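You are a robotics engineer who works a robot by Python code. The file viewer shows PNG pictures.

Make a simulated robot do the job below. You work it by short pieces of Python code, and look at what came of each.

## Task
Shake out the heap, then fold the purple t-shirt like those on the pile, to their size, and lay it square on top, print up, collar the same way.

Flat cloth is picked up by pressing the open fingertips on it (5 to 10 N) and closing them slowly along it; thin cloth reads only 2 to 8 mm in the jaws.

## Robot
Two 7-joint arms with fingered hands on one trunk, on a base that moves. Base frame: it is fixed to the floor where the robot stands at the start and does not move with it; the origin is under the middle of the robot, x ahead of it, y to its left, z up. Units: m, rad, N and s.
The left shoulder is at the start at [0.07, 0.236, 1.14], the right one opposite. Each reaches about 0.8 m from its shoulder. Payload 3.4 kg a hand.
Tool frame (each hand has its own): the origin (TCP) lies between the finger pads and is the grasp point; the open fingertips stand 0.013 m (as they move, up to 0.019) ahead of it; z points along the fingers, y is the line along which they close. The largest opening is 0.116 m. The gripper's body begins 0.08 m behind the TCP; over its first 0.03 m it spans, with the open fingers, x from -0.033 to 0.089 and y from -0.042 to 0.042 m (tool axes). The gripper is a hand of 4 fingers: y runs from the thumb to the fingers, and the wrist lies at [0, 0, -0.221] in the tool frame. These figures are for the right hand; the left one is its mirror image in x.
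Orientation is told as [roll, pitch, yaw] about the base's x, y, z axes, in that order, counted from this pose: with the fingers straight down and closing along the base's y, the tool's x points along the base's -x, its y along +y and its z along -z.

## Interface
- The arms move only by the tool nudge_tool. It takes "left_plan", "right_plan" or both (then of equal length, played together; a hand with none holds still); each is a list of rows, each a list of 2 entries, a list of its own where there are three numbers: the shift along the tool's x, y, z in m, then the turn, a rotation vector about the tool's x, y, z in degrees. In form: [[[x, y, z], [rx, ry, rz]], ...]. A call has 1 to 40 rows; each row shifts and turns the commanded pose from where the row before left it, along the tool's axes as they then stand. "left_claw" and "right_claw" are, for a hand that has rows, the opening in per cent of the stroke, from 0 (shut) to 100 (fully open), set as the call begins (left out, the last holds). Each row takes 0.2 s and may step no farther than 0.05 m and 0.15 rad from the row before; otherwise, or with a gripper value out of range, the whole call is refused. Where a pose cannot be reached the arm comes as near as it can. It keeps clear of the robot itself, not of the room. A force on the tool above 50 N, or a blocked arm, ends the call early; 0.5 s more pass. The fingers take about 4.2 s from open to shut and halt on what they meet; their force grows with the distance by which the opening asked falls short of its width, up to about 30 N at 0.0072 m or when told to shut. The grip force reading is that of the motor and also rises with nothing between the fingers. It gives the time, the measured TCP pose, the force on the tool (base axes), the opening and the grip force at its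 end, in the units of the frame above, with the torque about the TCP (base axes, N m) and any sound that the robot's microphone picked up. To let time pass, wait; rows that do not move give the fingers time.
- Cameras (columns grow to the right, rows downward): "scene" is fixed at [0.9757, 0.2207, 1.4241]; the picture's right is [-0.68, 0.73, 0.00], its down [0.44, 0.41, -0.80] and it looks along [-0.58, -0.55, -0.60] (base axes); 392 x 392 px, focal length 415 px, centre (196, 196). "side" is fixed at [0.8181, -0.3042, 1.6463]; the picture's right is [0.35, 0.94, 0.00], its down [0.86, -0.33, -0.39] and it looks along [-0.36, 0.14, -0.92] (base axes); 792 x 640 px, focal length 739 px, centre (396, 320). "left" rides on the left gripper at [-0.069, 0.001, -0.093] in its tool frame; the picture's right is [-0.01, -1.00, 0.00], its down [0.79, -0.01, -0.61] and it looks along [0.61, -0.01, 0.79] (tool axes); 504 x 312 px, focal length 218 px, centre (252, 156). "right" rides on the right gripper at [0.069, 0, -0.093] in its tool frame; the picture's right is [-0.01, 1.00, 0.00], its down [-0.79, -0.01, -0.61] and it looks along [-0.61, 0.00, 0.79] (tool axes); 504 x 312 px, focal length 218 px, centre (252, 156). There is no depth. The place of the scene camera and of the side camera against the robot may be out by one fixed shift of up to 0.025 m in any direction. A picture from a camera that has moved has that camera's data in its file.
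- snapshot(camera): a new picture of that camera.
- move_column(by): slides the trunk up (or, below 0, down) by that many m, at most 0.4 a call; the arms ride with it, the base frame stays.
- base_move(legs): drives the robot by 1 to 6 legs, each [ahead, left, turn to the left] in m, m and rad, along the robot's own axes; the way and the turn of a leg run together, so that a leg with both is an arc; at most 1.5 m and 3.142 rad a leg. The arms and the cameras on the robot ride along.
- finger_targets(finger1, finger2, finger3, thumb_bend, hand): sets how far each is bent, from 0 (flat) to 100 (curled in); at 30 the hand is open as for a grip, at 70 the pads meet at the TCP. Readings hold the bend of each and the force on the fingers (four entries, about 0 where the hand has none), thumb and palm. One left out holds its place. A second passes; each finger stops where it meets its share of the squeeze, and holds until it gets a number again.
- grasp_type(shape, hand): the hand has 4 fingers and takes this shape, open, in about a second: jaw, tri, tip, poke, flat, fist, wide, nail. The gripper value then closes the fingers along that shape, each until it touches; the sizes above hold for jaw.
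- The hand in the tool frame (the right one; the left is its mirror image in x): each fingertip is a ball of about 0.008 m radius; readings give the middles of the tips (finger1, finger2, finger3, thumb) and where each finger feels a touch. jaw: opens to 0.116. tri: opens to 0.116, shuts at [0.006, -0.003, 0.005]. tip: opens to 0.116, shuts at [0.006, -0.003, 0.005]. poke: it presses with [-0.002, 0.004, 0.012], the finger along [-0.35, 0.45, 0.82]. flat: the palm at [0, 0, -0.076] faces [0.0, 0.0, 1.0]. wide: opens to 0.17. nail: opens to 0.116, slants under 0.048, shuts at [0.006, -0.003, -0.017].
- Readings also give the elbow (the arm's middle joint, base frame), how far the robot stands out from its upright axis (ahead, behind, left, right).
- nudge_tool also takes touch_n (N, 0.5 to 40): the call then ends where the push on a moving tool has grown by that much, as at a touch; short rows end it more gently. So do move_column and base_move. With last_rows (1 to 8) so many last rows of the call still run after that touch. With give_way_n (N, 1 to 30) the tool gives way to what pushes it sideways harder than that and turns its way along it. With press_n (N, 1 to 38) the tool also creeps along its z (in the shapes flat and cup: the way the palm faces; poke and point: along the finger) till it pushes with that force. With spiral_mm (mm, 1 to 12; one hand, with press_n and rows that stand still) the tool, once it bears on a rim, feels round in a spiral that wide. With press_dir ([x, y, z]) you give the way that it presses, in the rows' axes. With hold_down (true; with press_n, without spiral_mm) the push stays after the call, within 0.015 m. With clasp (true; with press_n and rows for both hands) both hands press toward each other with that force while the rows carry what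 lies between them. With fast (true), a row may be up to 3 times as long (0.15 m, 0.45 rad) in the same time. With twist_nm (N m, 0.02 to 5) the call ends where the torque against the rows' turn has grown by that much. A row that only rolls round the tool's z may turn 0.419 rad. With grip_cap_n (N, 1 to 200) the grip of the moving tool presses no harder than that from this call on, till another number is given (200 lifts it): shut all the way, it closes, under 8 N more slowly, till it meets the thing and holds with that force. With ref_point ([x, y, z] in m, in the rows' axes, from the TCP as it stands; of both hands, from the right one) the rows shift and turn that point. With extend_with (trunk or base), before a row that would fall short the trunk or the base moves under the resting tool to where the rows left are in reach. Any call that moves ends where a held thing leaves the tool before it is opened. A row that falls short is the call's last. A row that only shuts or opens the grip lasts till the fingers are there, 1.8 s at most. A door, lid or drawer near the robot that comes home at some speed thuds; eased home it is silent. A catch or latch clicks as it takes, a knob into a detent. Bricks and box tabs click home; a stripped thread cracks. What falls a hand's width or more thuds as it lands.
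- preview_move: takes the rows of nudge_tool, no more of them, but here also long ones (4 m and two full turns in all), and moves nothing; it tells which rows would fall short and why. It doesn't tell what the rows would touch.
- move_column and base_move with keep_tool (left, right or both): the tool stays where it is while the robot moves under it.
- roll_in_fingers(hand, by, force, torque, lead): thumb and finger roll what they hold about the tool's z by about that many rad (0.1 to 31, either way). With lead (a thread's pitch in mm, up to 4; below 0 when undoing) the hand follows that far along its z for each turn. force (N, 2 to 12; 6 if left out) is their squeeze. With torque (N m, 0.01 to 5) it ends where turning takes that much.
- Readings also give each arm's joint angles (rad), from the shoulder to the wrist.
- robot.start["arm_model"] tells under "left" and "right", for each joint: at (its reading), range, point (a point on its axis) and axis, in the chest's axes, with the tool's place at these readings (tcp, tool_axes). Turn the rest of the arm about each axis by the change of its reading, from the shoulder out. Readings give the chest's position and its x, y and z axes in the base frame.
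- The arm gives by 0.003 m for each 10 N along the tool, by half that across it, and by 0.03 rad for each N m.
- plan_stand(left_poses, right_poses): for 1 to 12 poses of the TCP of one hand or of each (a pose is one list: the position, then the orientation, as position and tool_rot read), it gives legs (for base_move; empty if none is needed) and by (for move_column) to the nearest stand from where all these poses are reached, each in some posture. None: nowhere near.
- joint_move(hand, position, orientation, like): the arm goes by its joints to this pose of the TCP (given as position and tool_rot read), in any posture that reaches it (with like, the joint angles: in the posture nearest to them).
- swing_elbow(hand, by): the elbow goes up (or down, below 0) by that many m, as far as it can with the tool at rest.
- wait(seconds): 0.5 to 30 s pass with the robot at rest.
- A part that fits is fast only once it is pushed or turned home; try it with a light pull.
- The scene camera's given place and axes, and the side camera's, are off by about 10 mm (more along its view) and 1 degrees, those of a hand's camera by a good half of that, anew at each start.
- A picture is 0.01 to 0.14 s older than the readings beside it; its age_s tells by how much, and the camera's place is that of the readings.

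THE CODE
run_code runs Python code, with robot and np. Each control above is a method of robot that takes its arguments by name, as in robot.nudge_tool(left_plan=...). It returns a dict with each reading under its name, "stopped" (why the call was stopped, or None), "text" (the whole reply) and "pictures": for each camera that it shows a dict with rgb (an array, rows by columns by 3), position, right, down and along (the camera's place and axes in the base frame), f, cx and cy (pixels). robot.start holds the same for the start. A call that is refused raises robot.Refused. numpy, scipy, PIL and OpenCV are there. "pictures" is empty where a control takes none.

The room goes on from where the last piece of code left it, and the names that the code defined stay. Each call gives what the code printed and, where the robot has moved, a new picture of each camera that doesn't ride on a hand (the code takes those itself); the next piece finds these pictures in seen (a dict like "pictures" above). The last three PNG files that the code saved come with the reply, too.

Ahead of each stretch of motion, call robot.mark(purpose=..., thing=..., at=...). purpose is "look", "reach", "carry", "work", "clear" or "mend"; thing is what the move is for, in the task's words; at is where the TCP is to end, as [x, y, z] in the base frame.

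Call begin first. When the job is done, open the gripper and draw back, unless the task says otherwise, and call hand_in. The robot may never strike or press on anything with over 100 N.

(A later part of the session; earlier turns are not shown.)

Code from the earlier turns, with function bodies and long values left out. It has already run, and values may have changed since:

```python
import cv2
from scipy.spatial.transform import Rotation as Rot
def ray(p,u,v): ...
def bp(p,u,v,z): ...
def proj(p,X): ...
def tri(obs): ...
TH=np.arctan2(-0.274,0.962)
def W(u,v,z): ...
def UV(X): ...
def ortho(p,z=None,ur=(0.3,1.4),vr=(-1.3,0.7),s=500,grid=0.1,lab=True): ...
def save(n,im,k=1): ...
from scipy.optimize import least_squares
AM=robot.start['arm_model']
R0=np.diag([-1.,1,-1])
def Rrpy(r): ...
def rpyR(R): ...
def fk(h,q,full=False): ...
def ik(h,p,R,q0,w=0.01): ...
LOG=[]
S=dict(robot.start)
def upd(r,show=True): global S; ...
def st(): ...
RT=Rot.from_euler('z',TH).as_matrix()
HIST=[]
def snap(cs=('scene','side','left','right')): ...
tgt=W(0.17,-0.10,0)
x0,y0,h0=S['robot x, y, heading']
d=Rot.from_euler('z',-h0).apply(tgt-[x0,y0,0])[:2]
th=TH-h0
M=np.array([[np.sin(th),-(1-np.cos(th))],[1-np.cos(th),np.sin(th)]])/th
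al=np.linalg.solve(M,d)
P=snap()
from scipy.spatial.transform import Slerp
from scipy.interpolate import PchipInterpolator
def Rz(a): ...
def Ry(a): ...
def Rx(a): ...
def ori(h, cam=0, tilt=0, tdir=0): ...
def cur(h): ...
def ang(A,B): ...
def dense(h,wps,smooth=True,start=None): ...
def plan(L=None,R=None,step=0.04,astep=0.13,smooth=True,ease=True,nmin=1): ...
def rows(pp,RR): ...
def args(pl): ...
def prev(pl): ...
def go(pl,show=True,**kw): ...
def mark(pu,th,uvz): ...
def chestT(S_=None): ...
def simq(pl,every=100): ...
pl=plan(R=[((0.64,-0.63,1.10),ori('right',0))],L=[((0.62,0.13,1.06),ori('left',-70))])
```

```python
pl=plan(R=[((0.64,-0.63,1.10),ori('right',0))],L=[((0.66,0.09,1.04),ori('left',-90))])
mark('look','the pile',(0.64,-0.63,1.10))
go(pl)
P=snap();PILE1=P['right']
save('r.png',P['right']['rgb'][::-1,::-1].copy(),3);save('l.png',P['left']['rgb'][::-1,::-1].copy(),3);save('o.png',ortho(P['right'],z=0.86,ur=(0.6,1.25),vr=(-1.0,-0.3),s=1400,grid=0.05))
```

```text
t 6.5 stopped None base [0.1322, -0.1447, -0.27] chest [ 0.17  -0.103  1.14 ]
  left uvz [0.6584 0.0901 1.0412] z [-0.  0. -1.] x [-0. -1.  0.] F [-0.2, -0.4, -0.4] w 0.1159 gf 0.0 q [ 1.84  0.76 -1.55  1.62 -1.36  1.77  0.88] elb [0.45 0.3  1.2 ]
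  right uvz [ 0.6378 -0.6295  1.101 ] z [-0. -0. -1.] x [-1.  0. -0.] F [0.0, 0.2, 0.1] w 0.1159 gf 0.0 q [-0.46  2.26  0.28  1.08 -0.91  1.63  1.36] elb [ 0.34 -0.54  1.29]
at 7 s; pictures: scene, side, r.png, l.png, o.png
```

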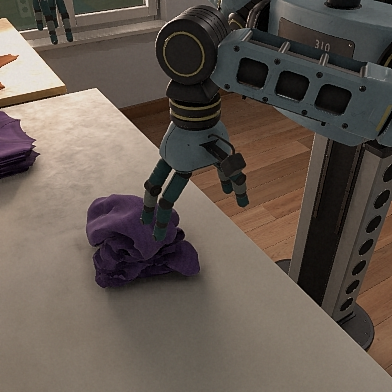

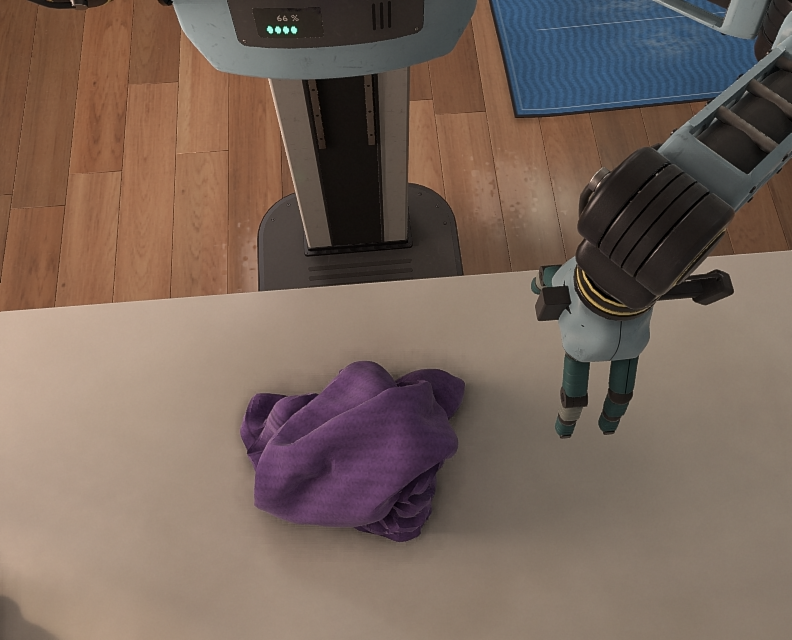

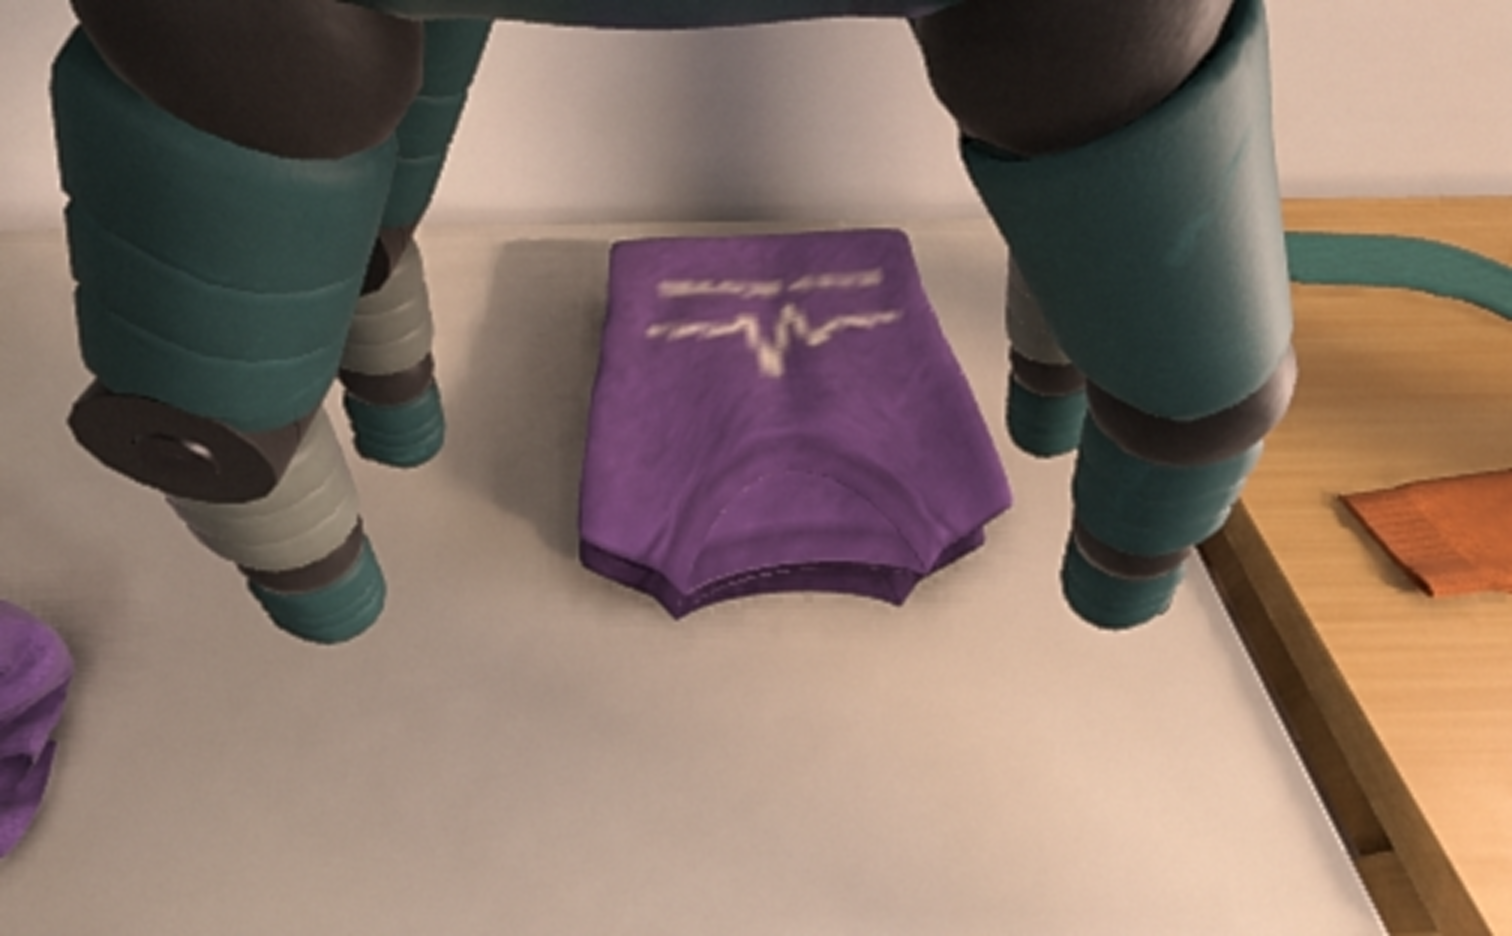

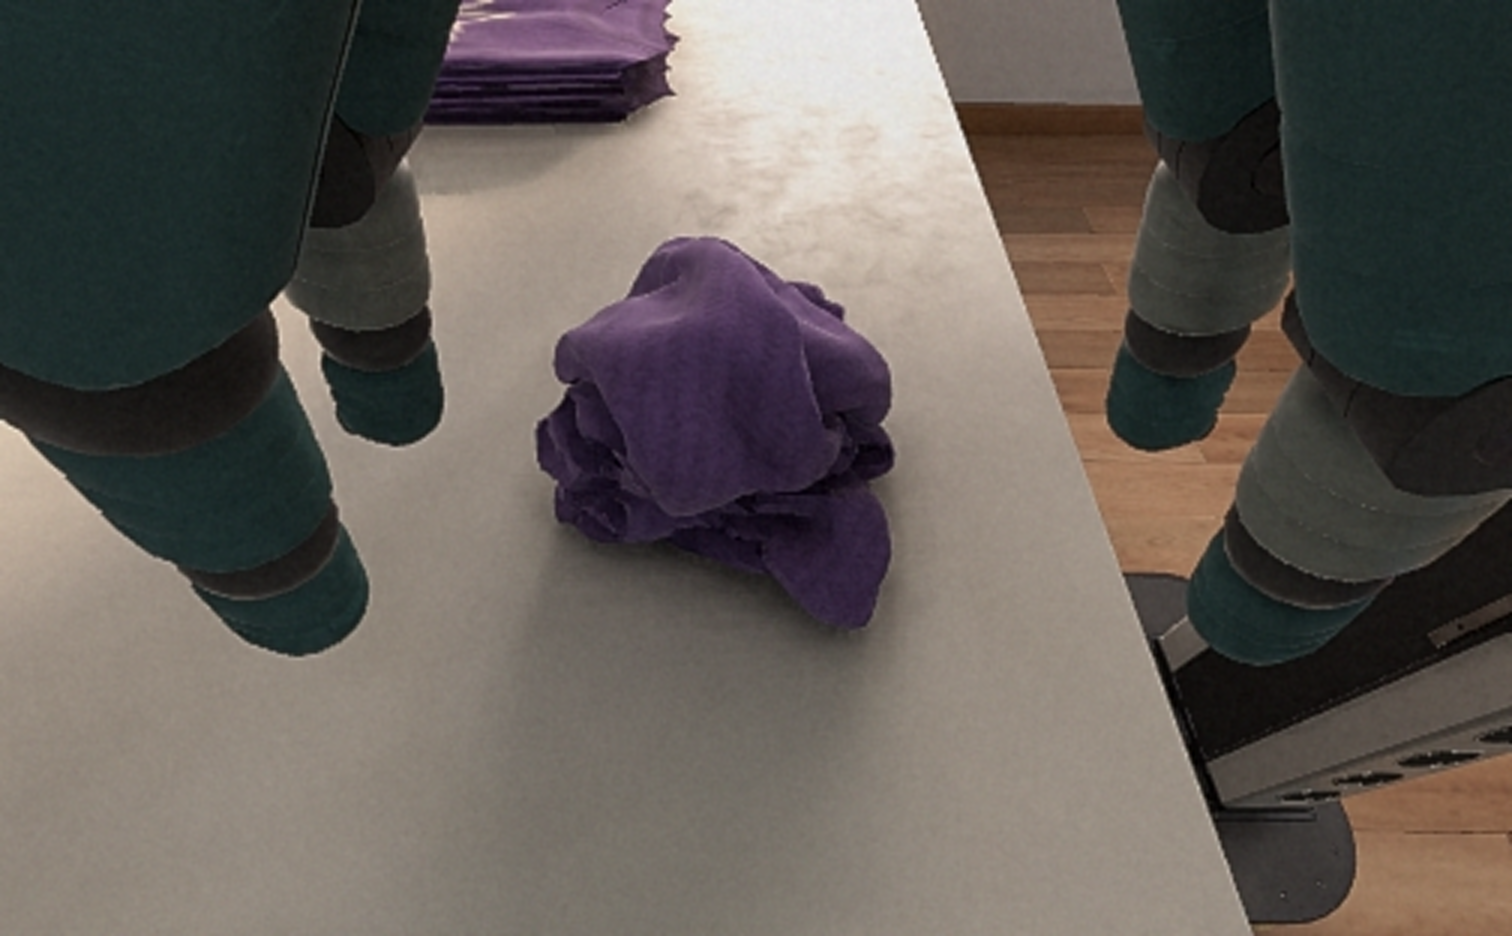

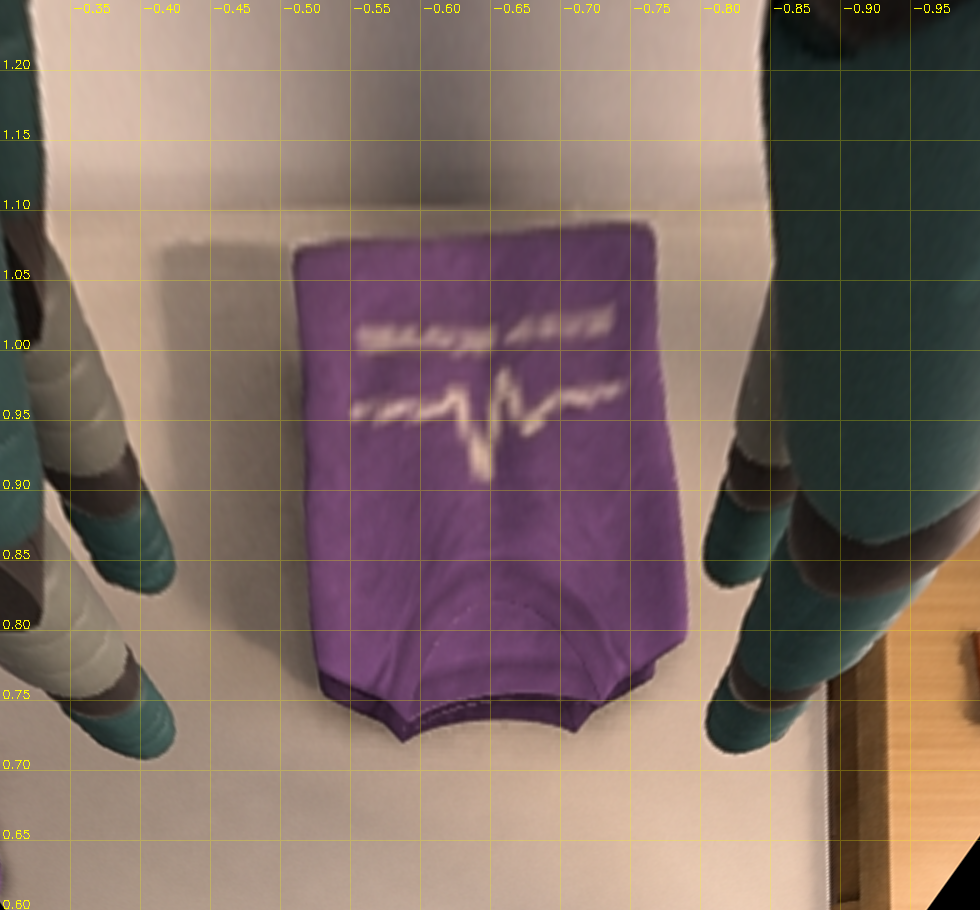

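```python
def fl(p,x,y,k=3): return (p,504-x/k,312-y/k)
def T(*obs):
    X,e=tri(obs);print(np.round(UV(X),3),e);return UV(X)
R1=HIST[1][1]['right'];R0p=HIST[0][1]['right']
print('pile')
T(fl(P['right'],580,538),fl(P['left'],623,63))
T(fl(P['right'],686,592),fl(P['left'],680,38))
T(fl(P['right'],680,618),fl(P['left'],677,95),(R1,328/2,297/2))
T(fl(P['right'],680,618),(R1,328/2,297/2))
T(fl(P['right'],610,243),(R1,418/2,492/2))
T(fl(P['right'],580,538),(R1,378/2,347/2))
print('heap')
T(fl(P['left'],863,628),(R1,305+1075/7,60+200/7),(R0p,180+888/7,110+300/7))
T(fl(P['left'],863,628),(P['side'],210+1018/4,330+210/4))
T(fl(P['left'],685,515),(P['side'],210+950/4,330+510/4))
T(fl(P['left'],685,515),(P['scene'],70+525/7,180+555/7))
T(fl(P['left'],700,238),(P['scene'],70+300/7,180+100/7))
print('near features')
T((R1,305+265/7,60+320/7),(R0p,180+215/7,110+260/7))
T((R1,305+170/7,60+168/7),(R0p,180+160/7,110+100/7))
T((R1,305+525/7,60+180/7),(R0p,180+455/7,110+185/7))
save('c.png',P['left']['rgb'][::-1,::-1][70:220,170:310].copy(),7)
```

```text
pile
[ 0.781 -0.527  0.866] [array([-0.3,  6. ]), array([-3.5, -2.2])]
[ 0.737 -0.593  0.869] [array([-0.2,  2.6]), array([-1.3, -0.8])]
[ 0.744 -0.579  0.814] [array([2.4, 0.9]), array([-1.4, -2.4]), array([-3.4,  2.3])]
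[ 0.752 -0.581  0.792] [array([0.1, 0.2]), array([-0.1, -0.2])]
[ 1.083 -0.504  0.85 ] [array([-0.1, -0.6]), array([0. , 0.6])]
[ 0.79  -0.518  0.837] [array([0.4, 1.4]), array([-0.4, -1.1])]
heap
[0.602 0.02  0.815] [array([-1.1, -0.8]), array([-0.5,  0.2]), array([-0.4,  0.5])]
[0.612 0.031 0.839] [array([ 2.8, -1. ]), array([-1.2, -3.4])]
[ 0.7   -0.004  0.878] [array([ 5.8, -2.7]), array([-4.2, -7.5])]
[0.691 0.002 0.902] [array([1.4, 3.1]), array([1.8, 1.7])]
[ 0.688 -0.147  0.941] [array([-0.8,  4.3]), array([0.4, 3.4])]
near features
[ 0.629 -0.196  0.831] [array([0.4, 0.8]), array([-0.2, -0.7])]
[ 0.595 -0.222  0.804] [array([0. , 0.1]), array([-0. , -0.1])]
[ 0.597 -0.128  0.811] [array([0. , 0.1]), array([-0. , -0.1])]
at 7 s; pictures: c.png
```

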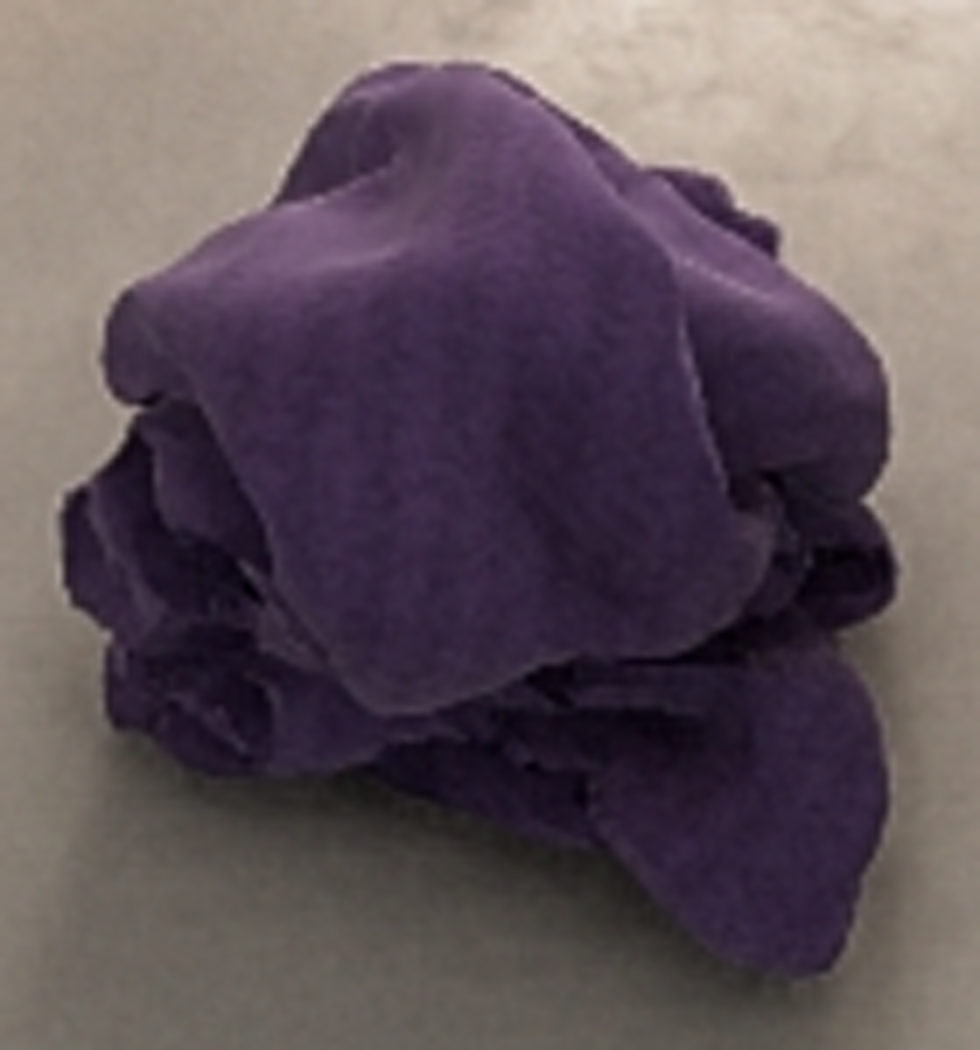

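```python
ZT=0.80
pl=plan(R=[((0.57,-0.20,0.97),ori('right',20))])
prev(pl)
mark('reach','the heap',(0.57,-0.20,0.97))
go(pl)
P=snap()
def flip(p): return p['rgb'][::-1,::-1].copy()
save('r.png',flip(P['right']),3)
save('c.png',flip(P['right'])[70:260,130:380].copy(),5)
```

```text
rows 12
every row is in reach
right fingertips at the last pose, as now bent (base frame): [[0.47, -0.284, 0.965], [0.508, -0.281, 0.966], [0.518, -0.413, 0.965], [0.48, -0.416, 0.965]]
t 9.5 stopped None base [0.1322, -0.1447, -0.27] chest [ 0.171 -0.102  1.14 ]
  left uvz [0.659  0.0916 1.0405] z [-0.  0. -1.] x [-0. -1. -0.] F [0.1, -0.3, 0.1] w 0.1159 gf 0.1 q [ 1.84  0.76 -1.55  1.62 -1.36  1.77  0.88] elb [0.45 0.3  1.2 ]
  right uvz [ 0.5698 -0.1991  0.9706] z [-0. -0. -1.] x [-0.94 -0.34  0.  ] F [-0.3, 0.3, 0.4] w 0.1159 gf 0.0 q [-0.94  2.56  1.08  2.   -1.14  1.28  2.45] elb [ 0.44 -0.47  1.27]
at 10 s; pictures: scene, side, r.png, c.png
```

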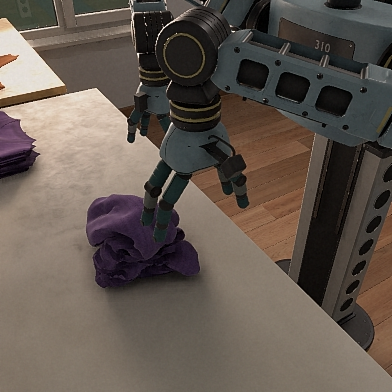

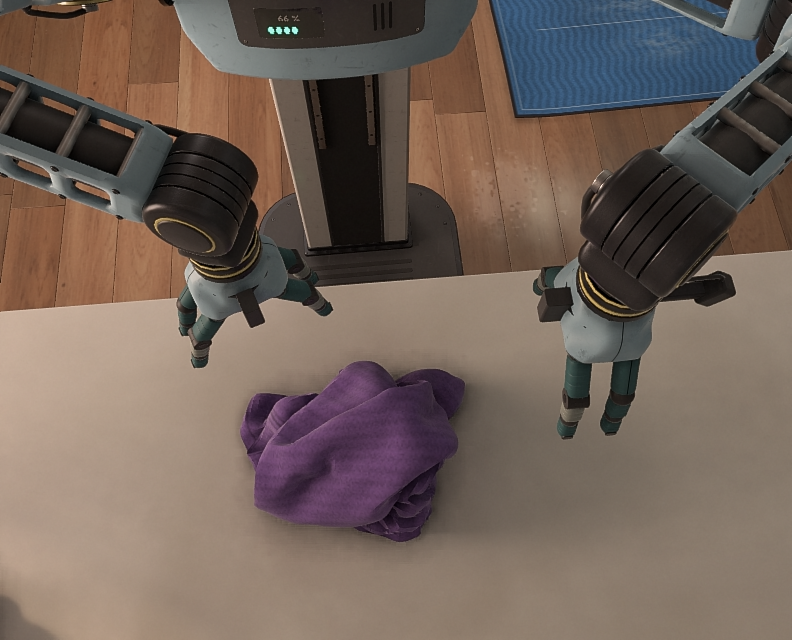

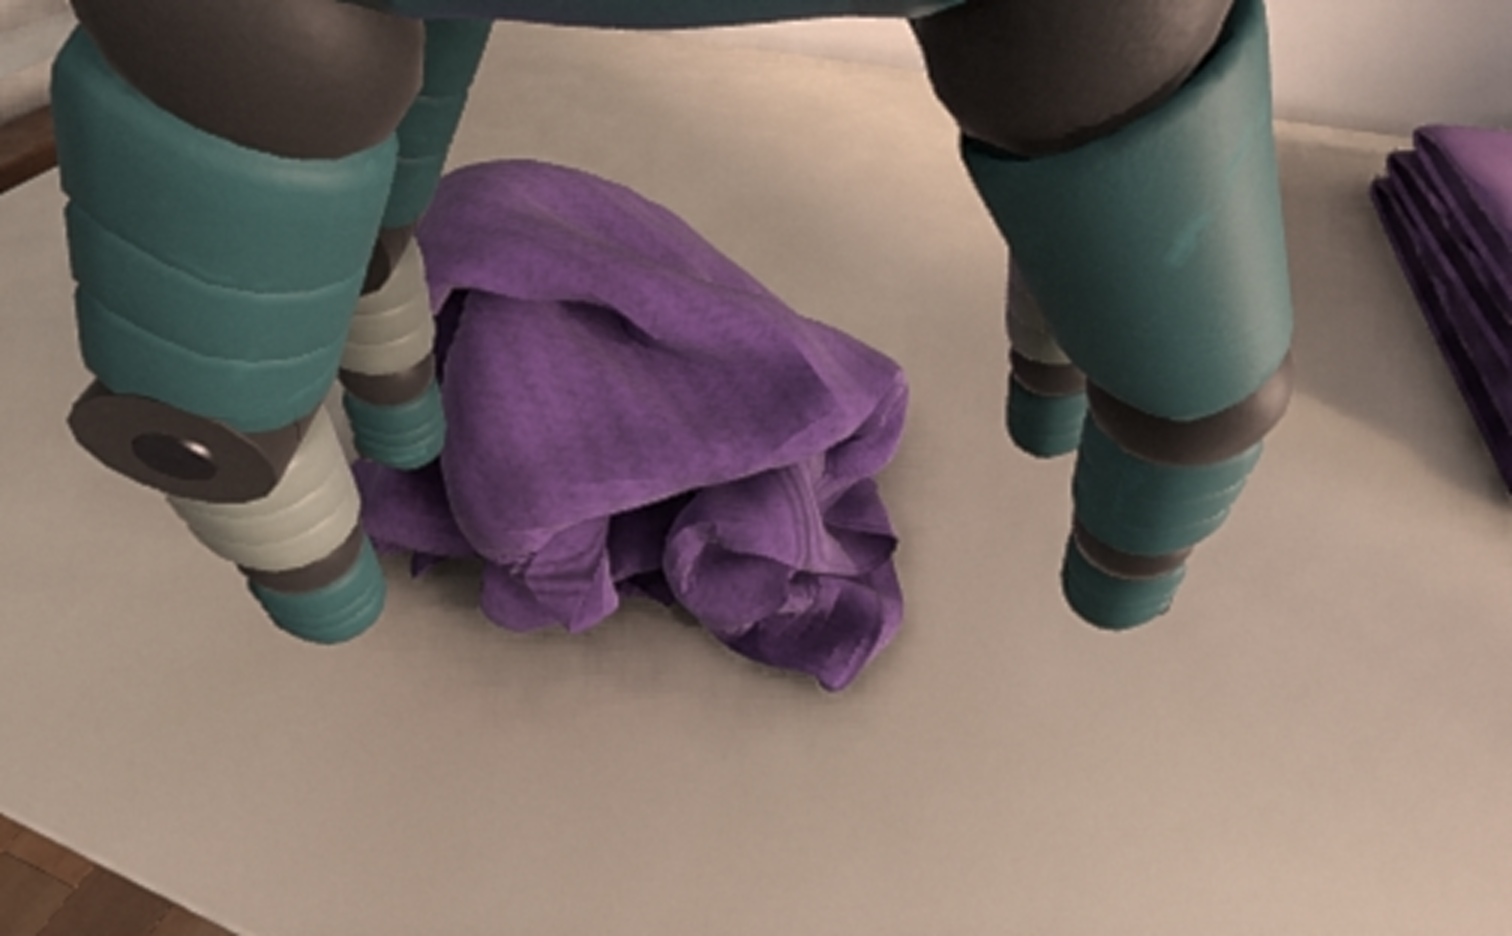

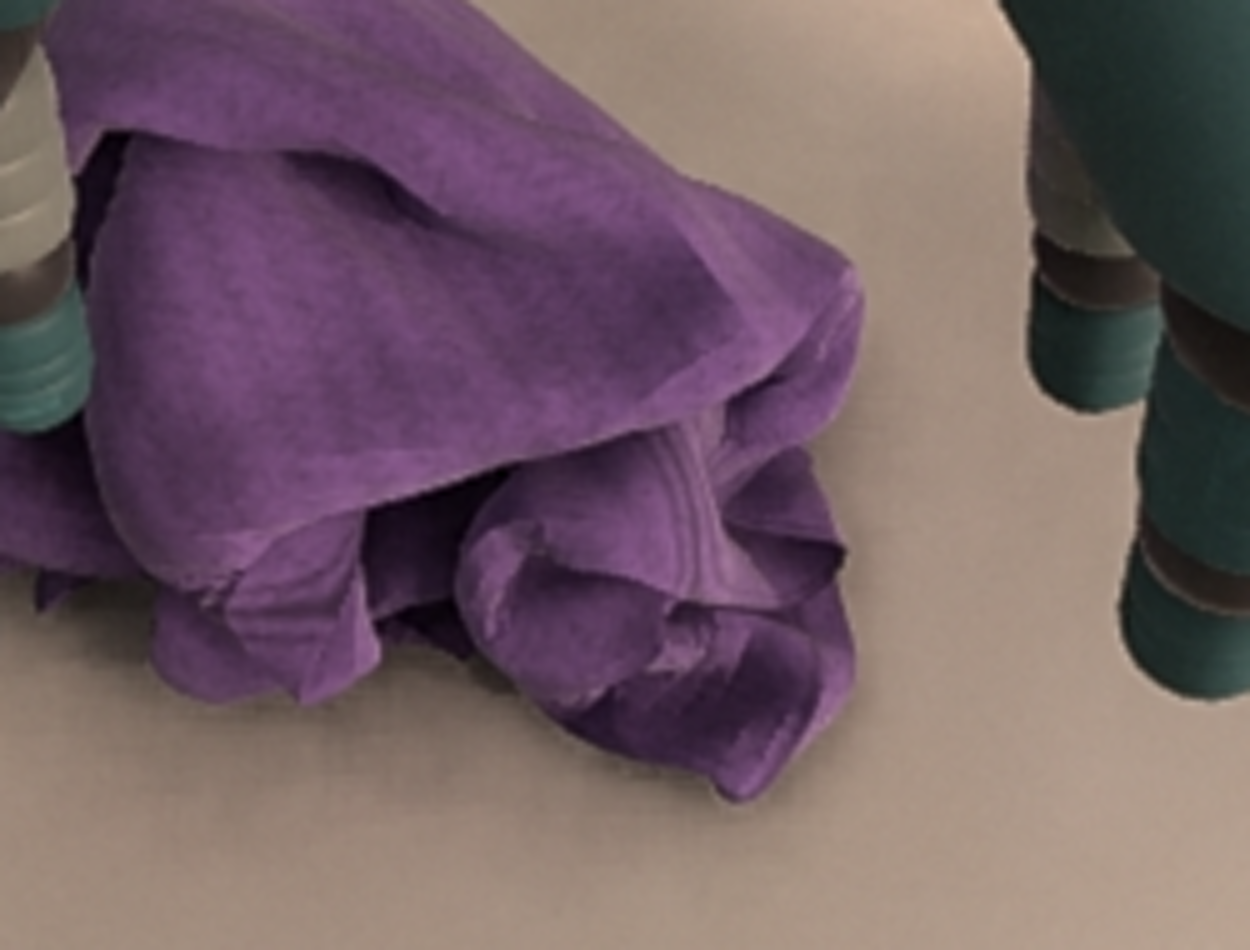

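```python
def cr(p,x,y,x0=130,y0=70,k=5): return (p,504-(x0+x/k),312-(y0+y/k))
a=T(cr(P['right'],690,597),(R1,305+265/7,60+320/7))
b=T(cr(P['right'],665,432),(R1,305+325/7,60+450/7))
T(cr(P['right'],740,800),(R1,305+170/7,60+168/7),(R0p,180+160/7,110+100/7))
T(cr(P['right'],845,550),(R1,305+92/7,60+412/7))
T(cr(P['right'],305,705),(R1,305+610/7,60+120/7))
T(cr(P['right'],225,610),(R1,305+705/7,60+175/7))
T(cr(P['right'],855,275),(R1,305+115/7,60+625/7))
```

```text
[ 0.626 -0.199  0.837] [array([ 0., -1.]), array([0.1, 0.6])]
[ 0.653 -0.184  0.86 ] [array([-0.2, -1.2]), array([0.3, 0.7])]
[ 0.596 -0.222  0.804] [array([ 0.7, -0.7]), array([-0.2,  0.4]), array([-0.2,  0.1])]
[ 0.667 -0.232  0.812] [array([-0. , -1.1]), array([0.2, 0.7])]
[ 0.573 -0.127  0.836] [array([ 0.2, -0.6]), array([-0.1,  0.4])]
[ 0.586 -0.101  0.842] [array([ 0.2, -0.8]), array([-0. ,  0.5])]
[ 0.726 -0.219  0.846] [array([-1.8, -5.3]), array([2.2, 2.9])]
at 10 s; pictures: none, as the robot has not moved
```

```python
Rg=ori('right',22,12,22)
pl=plan(R=[((0.605,-0.205,0.90),Rg),((0.622,-0.198,0.845),Rg)],step=0.025)
mark('reach','the heap',(0.626,-0.197,0.82))
go(pl,right_claw=58)
P=snap(['right']);save('r.png',flip(P['right']),2)
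pl=plan(R=[((0.627,-0.196,0.818),Rg)],step=0.01)
go(pl,touch_n=6)
P=snap(['right']);save('r2.png',flip(P['right']),2)
```

```text
t 11.9 stopped None base [0.1322, -0.1447, -0.27] chest [ 0.171 -0.102  1.14 ]
  left uvz [0.659  0.0918 1.0405] z [-0.  0. -1.] x [-0. -1. -0.] F [0.3, 0.3, 0.1] w 0.1159 gf 0.0 q [ 1.84  0.76 -1.55  1.62 -1.36  1.77  0.88] elb [0.45 0.3  1.2 ]
  right uvz [ 0.6177 -0.2018  0.8625] z [ 0.19  0.08 -0.98] x [-0.91 -0.37 -0.21] F [0.4, 0.6, 0.5] w 0.0663 gf 0.1 q [-1.16  2.56  0.93  2.01 -1.6   0.94  2.56] elb [ 0.47 -0.47  1.22]
t 12.5 stopped None base [0.1322, -0.1447, -0.27] chest [ 0.171 -0.102  1.14 ]
  left uvz [0.659  0.0918 1.0404] z [-0.  0. -1.] x [-0. -1.  0.] F [0.1, 0.2, 0.5] w 0.1159 gf 0.1 q [ 1.84  0.76 -1.55  1.62 -1.36  1.77  0.88] elb [0.45 0.3  1.2 ]
  right uvz [ 0.6182 -0.2025  0.8599] z [ 0.19  0.08 -0.98] x [-0.91 -0.37 -0.21] F [0.3, 0.3, 0.5] w 0.0663 gf 0.1 q [-1.16  2.56  0.92  2.01 -1.61  0.94  2.56] elb [ 0.47 -0.47  1.22]
at 13 s; pictures: scene, side, r.png, r2.png
```

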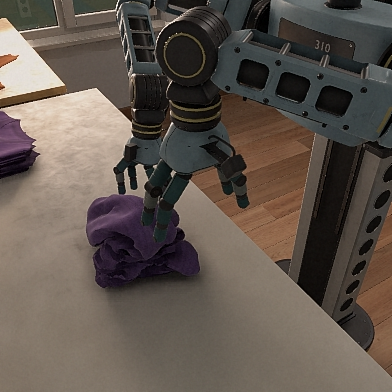

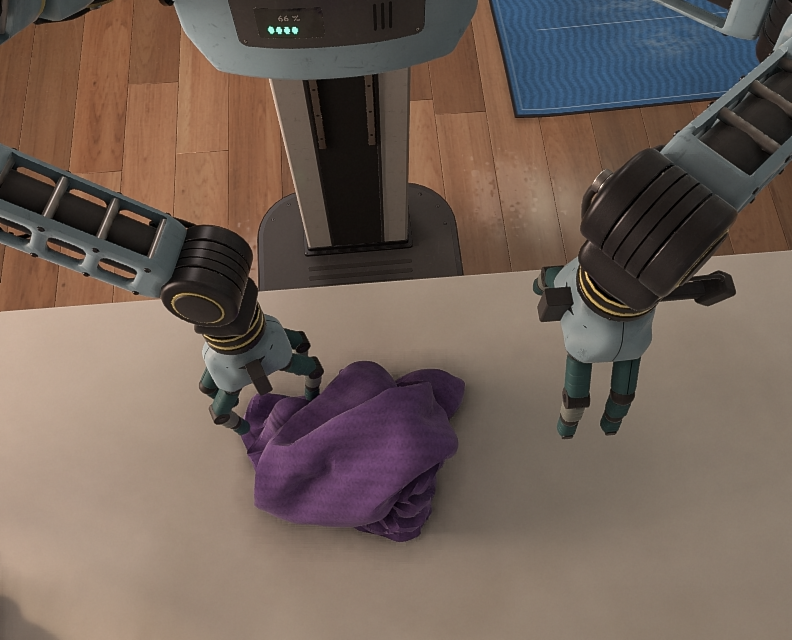

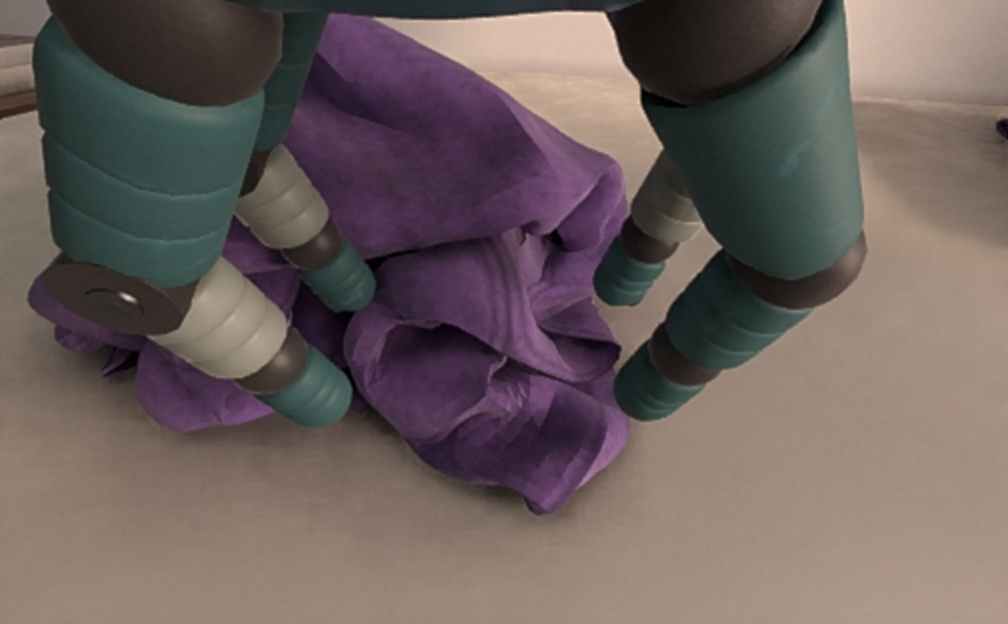

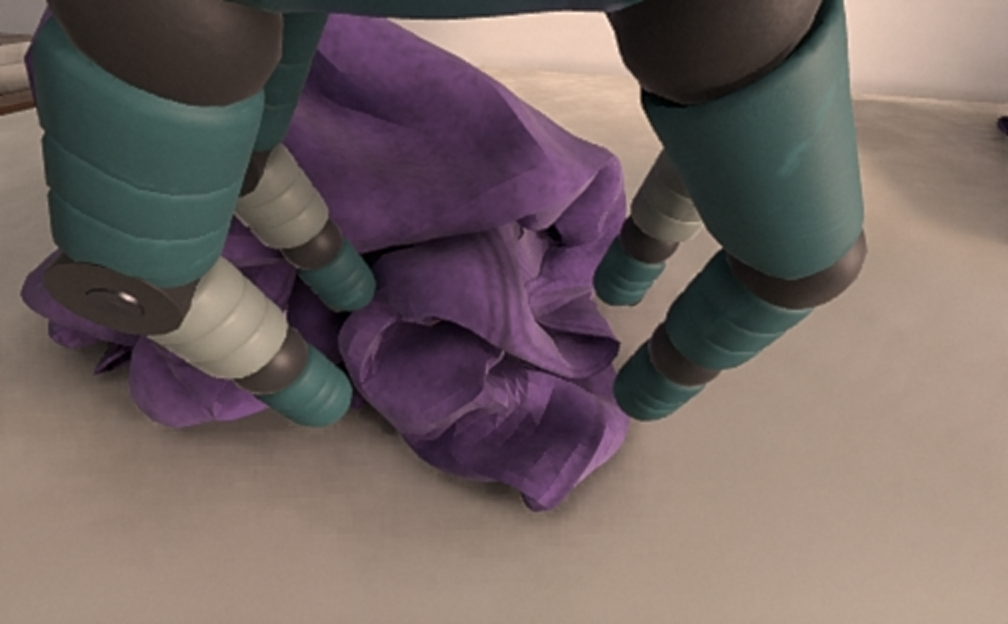

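```python
print(S['text'][:400])
c,A=chestT()
def ikw(h,uvz,R,q0,w=0.01,c_=None):
    c,A=chestT()
    if c_ is not None: c=W(*c_);A=RT
    return ik(h,A.T@(W(*uvz)-c),A.T@R,np.array(q0,float),w)
for z in [0.82,0.97]:
  for q0 in ([1.3,0.6,-1.3,1.7,-1.4,1.5,2.0],[1.0,0.6,-1.0,1.7,-1.4,1.5,2.0],[1.0,0.6,-1.0,1.7,1.7,-1.5,-1.0]):
    q,e,ea=ikw('right',(0.62,-0.2,z),Rg,q0);print(z,np.round(q,2),round(e,4),round(ea,3),np.round(UV(c+A@fk('right',q,True)[2][3]),2))
r=robot.preview_move(**args(plan(R=[((0.627,-0.196,0.818),Rg)])));print(r['text'])
```

```text
clock: 12.5
left_position: [0.659, -0.0922, 1.0404]
left_tool_rot: [0.002, 0.0, 1.291]
left_wrist_force: [0.1, 0.2, 0.5]
left_torque: [-0.03, 0.02, -0.01]
left_grip_width: 0.1159
left_finger_force: 0.1
left_shape: jaw
left_bend: [30.0, 30.0, 30.0, 30.0]
left_finger forces: [0.0, 0.0, 0.0, 0.0, 0.0, 0.0]
left_fingertips: [[-0.0193, 0.0666, 0.0049], [0.0184, 0.0666, 0.0049], [0.0185, -0.0657, 0.005]
0.82 [ 1.2   0.71 -1.48  1.95 -2.05  1.39  2.44] 0.0 0.0 [ 0.45 -0.49  1.06]
0.82 [ 0.99  0.68 -1.25  1.95 -2.16  1.52  2.36] 0.0 0.0 [ 0.44 -0.49  1.02]
0.82 [ 1.    0.68 -1.26  1.95  0.99 -1.51 -0.78] 0.0 0.0 [ 0.44 -0.49  1.02]
0.97 [ 1.48  0.71 -1.32  2.   -1.72  1.64  2.45] 0.0 0.0 [ 0.46 -0.49  1.13]
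0.97 [ 1.28  0.66 -1.1   2.   -1.84  1.78  2.41] 0.0 0.0 [ 0.47 -0.48  1.09]
0.97 [ 1.28  0.66 -1.11  2.    1.3  -1.78 -0.73] 0.0 0.0 [ 0.47 -0.48  1.09]
right hand would fall short: row 1, 2 (row 1: joint 1, 2 at its end (1 is at the shoulder); short by 0.02 m and 0.0 rad; another posture of the arm reaches the last pose; with extend_with the robot looks for a place from which the rows are in reach)
right fingertips at the last pose, as now bent (base frame): [[0.528, -0.321, 0.809], [0.565, -0.317, 0.817], [0.574, -0.398, 0.817], [0.536, -0.402, 0.81]]
at 13 s; pictures: scene, side
```

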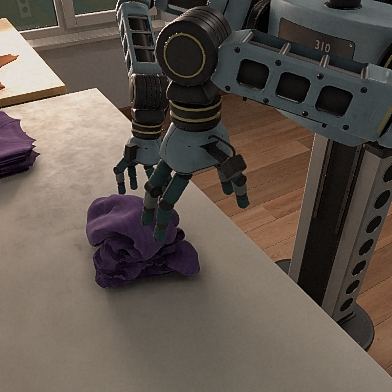

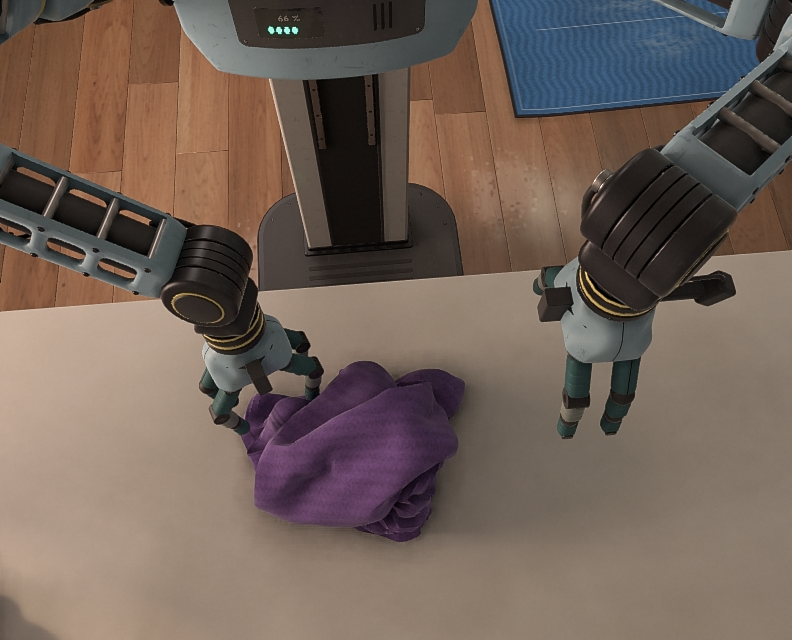

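```python
mark('mend','the heap',(0.58,-0.24,1.0))
go(plan(R=[((0.58,-0.24,1.0),Rg)]))
q,e,ea=ikw('right',(0.60,-0.21,0.99),Rg,[1.5,0.75,-1.35,2.0,-1.7,1.6,2.45]);print(q,e)
try:
    upd(robot.joint_move(hand='right',position=W(0.60,-0.21,0.99).tolist(),orientation=rpyR(Rg).tolist(),like=q.tolist()))
except robot.Refused as ex: print('refused',ex)
```

```text
t 13.9 stopped None base [0.1322, -0.1447, -0.27] chest [ 0.171 -0.102  1.14 ]
  left uvz [0.6592 0.0917 1.0404] z [-0.  0. -1.] x [-0. -1.  0.] F [0.1, -0.3, 0.1] w 0.1159 gf 0.0 q [ 1.84  0.76 -1.55  1.62 -1.36  1.77  0.88] elb [0.45 0.3  1.2 ]
  right uvz [ 0.5793 -0.2405  0.9989] z [ 0.2   0.09 -0.98] x [-0.9  -0.37 -0.21] F [0.5, 0.1, -0.1] w 0.0663 gf 0.0 q [-0.82  2.29  1.05  2.2  -1.3   1.22  2.41] elb [ 0.39 -0.53  1.26]
[ 1.54794398  0.77305222 -1.32716877  2.07717849 -1.64210334  1.64968637
  2.47956802] 5.19808604275092e-07
t 17.5 stopped None base [0.1322, -0.1447, -0.27] chest [ 0.171 -0.102  1.139]
  left uvz [0.659  0.0917 1.0406] z [-0.  0. -1.] x [-0. -1.  0.] F [0.5, -0.2, -0.2] w 0.1159 gf 0.0 q [ 1.84  0.76 -1.55  1.62 -1.36  1.77  0.88] elb [0.45 0.3  1.2 ]
  right uvz [ 0.6    -0.2099  0.99  ] z [ 0.19  0.08 -0.98] x [-0.91 -0.37 -0.21] F [0.4, 0.2, 0.4] w 0.0663 gf 0.2 q [ 1.54  0.77 -1.31  2.09 -1.65  1.66  2.49] elb [ 0.46 -0.51  1.14]
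at 18 s; pictures: scene, side
```

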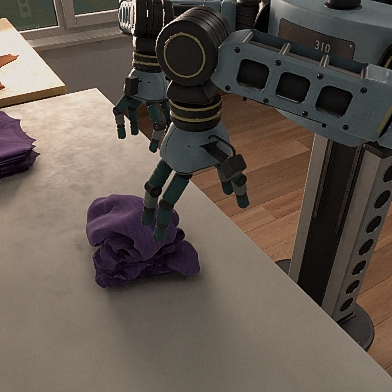

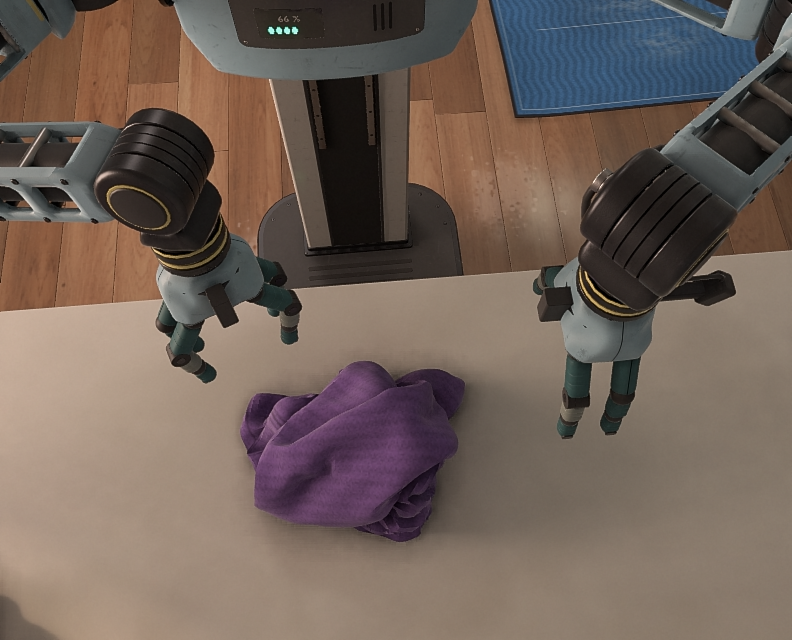

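```python
mark('reach','the heap',(0.636,-0.196,0.826))
pl=plan(R=[((0.62,-0.202,0.89),Rg),((0.636,-0.196,0.826),Rg)],step=0.022)
prev(pl)
go(pl)
P=snap(['right']);save('r.png',flip(P['right']),2)
Z=[[0,0,0],[0,0,0]]
upd(robot.nudge_tool(right_plan=[Z]*3,right_claw=0))
P=snap(['right']);save('r2.png',flip(P['right']),2)
print(S['right_finger forces'],S['right_fingertips'])
```

```text
rows 8
every row is in reach
right fingertips at the last pose, as now bent (base frame): [[0.536, -0.324, 0.817], [0.573, -0.32, 0.825], [0.582, -0.402, 0.825], [0.544, -0.405, 0.818]]
t 19.6 stopped None base [0.1322, -0.1447, -0.27] chest [ 0.171 -0.102  1.139]
  left uvz [0.659  0.0918 1.0405] z [-0.  0. -1.] x [-0. -1. -0.] F [0.3, -0.2, -0.2] w 0.1159 gf 0.1 q [ 1.84  0.76 -1.55  1.62 -1.36  1.77  0.88] elb [0.45 0.3  1.2 ]
  right uvz [ 0.6356 -0.1961  0.8261] z [ 0.19  0.08 -0.98] x [-0.91 -0.37 -0.21] F [0.3, 0.5, 1.2] w 0.0663 gf 0.0 q [ 1.26  0.68 -1.52  1.89 -2.    1.37  2.42] elb [ 0.46 -0.49  1.07]
t 23.2 stopped None base [0.1322, -0.1447, -0.27] chest [ 0.171 -0.102  1.139]
  left uvz [0.6588 0.0919 1.0405] z [-0.  0. -1.] x [-0. -1.  0.] F [0.4, -0.2, 0.0] w 0.1159 gf 0.1 q [ 1.84  0.76 -1.55  1.62 -1.36  1.77  0.88] elb [0.45 0.3  1.2 ]
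  right uvz [ 0.6353 -0.1959  0.8266] z [ 0.19  0.08 -0.98] x [-0.91 -0.37 -0.21] F [0.4, 1.0, 2.3] w 0.0 gf 29.9 q [ 1.26  0.69 -1.52  1.89 -2.    1.37  2.42] elb [ 0.46 -0.49  1.07]
[0.1, 0.1, 0.0, 0.0, 0.0, 0.1] [[0.019, 0.0097, 0.0059], [-0.0197, 0.0112, 0.0053], [-0.0188, -0.0076, 0.0057], [0.0185, -0.0051, 0.0055]]
at 23 s; pictures: scene, side, r.png, r2.png
```

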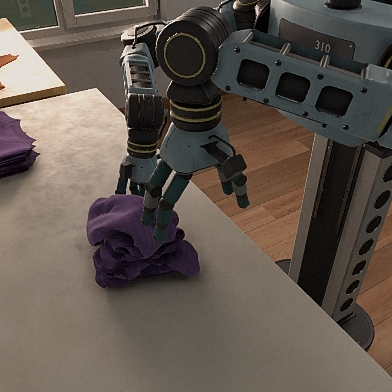

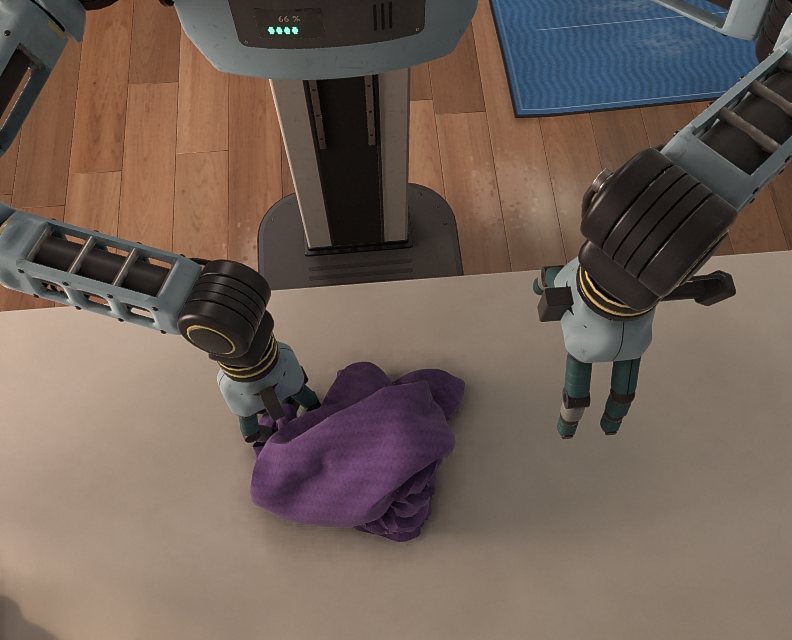

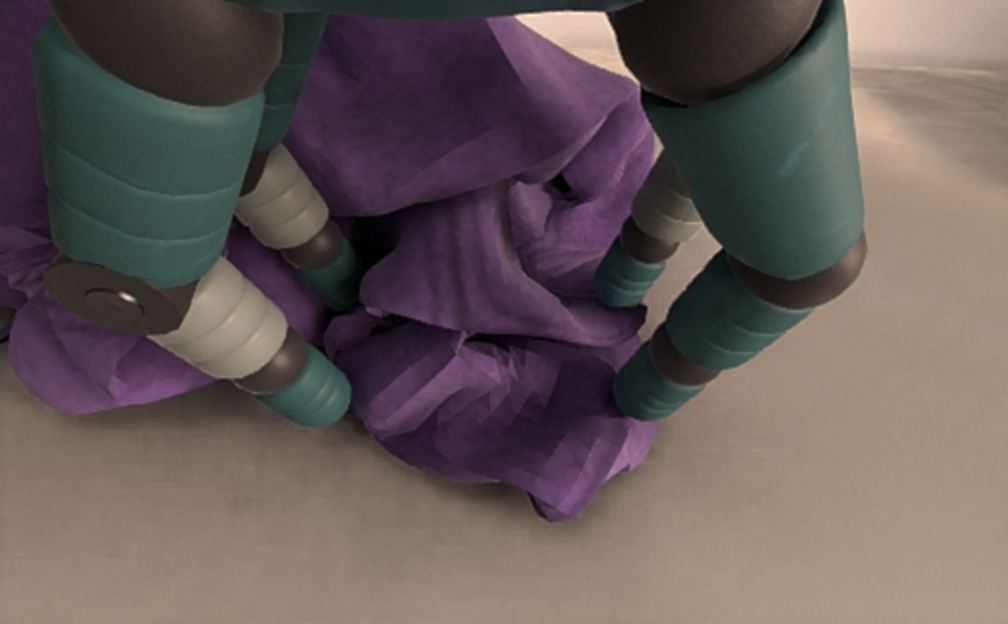

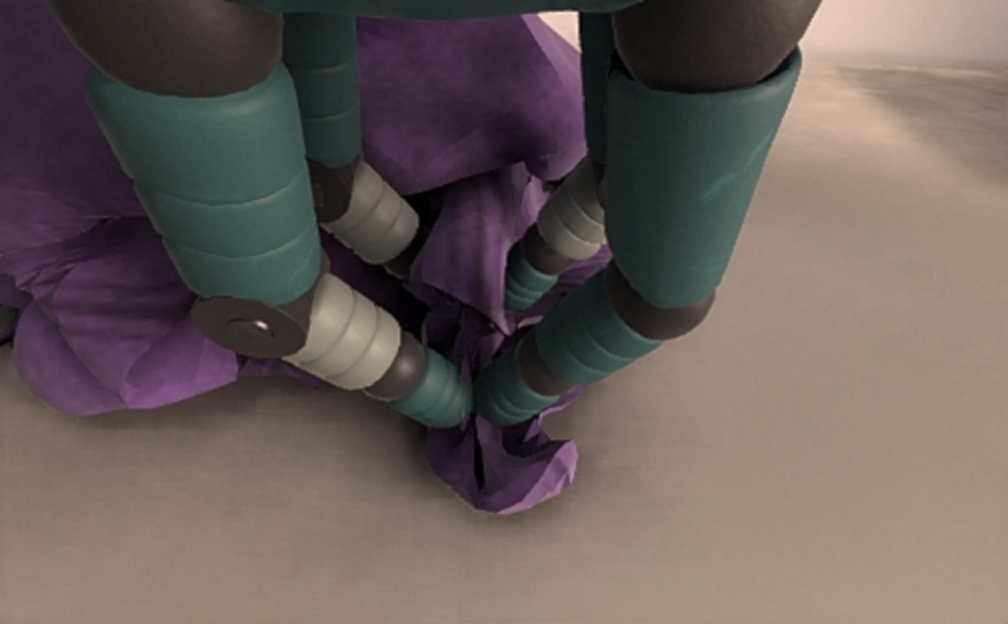

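```python
mark('work','shake out the heap',(0.636,-0.196,1.11))
upd(robot.move_column(by=0.28))
P=snap()
save('r.png',flip(P['right']),2);save('l.png',flip(P['left']),2)
```

```text
t 27.2 stopped None base [0.1322, -0.1447, -0.27] chest [ 0.172 -0.102  1.42 ]
  left uvz [0.6596 0.0913 1.3198] z [-0.  0. -1.] x [-0. -1.  0.] F [0.0, 0.4, -0.7] w 0.1159 gf 0.0 q [ 1.85  0.76 -1.57  1.63 -1.35  1.76  0.88] elb [0.45 0.3  1.48]
  right uvz [ 0.6363 -0.1962  1.105 ] z [ 0.19  0.08 -0.98] x [-0.91 -0.37 -0.21] F [0.2, 0.5, -0.8] w 0.0 gf 30.0 q [ 1.27  0.69 -1.53  1.89 -2.    1.36  2.43] elb [ 0.46 -0.49  1.35]
at 27 s; pictures: scene, side, r.png, l.png
```

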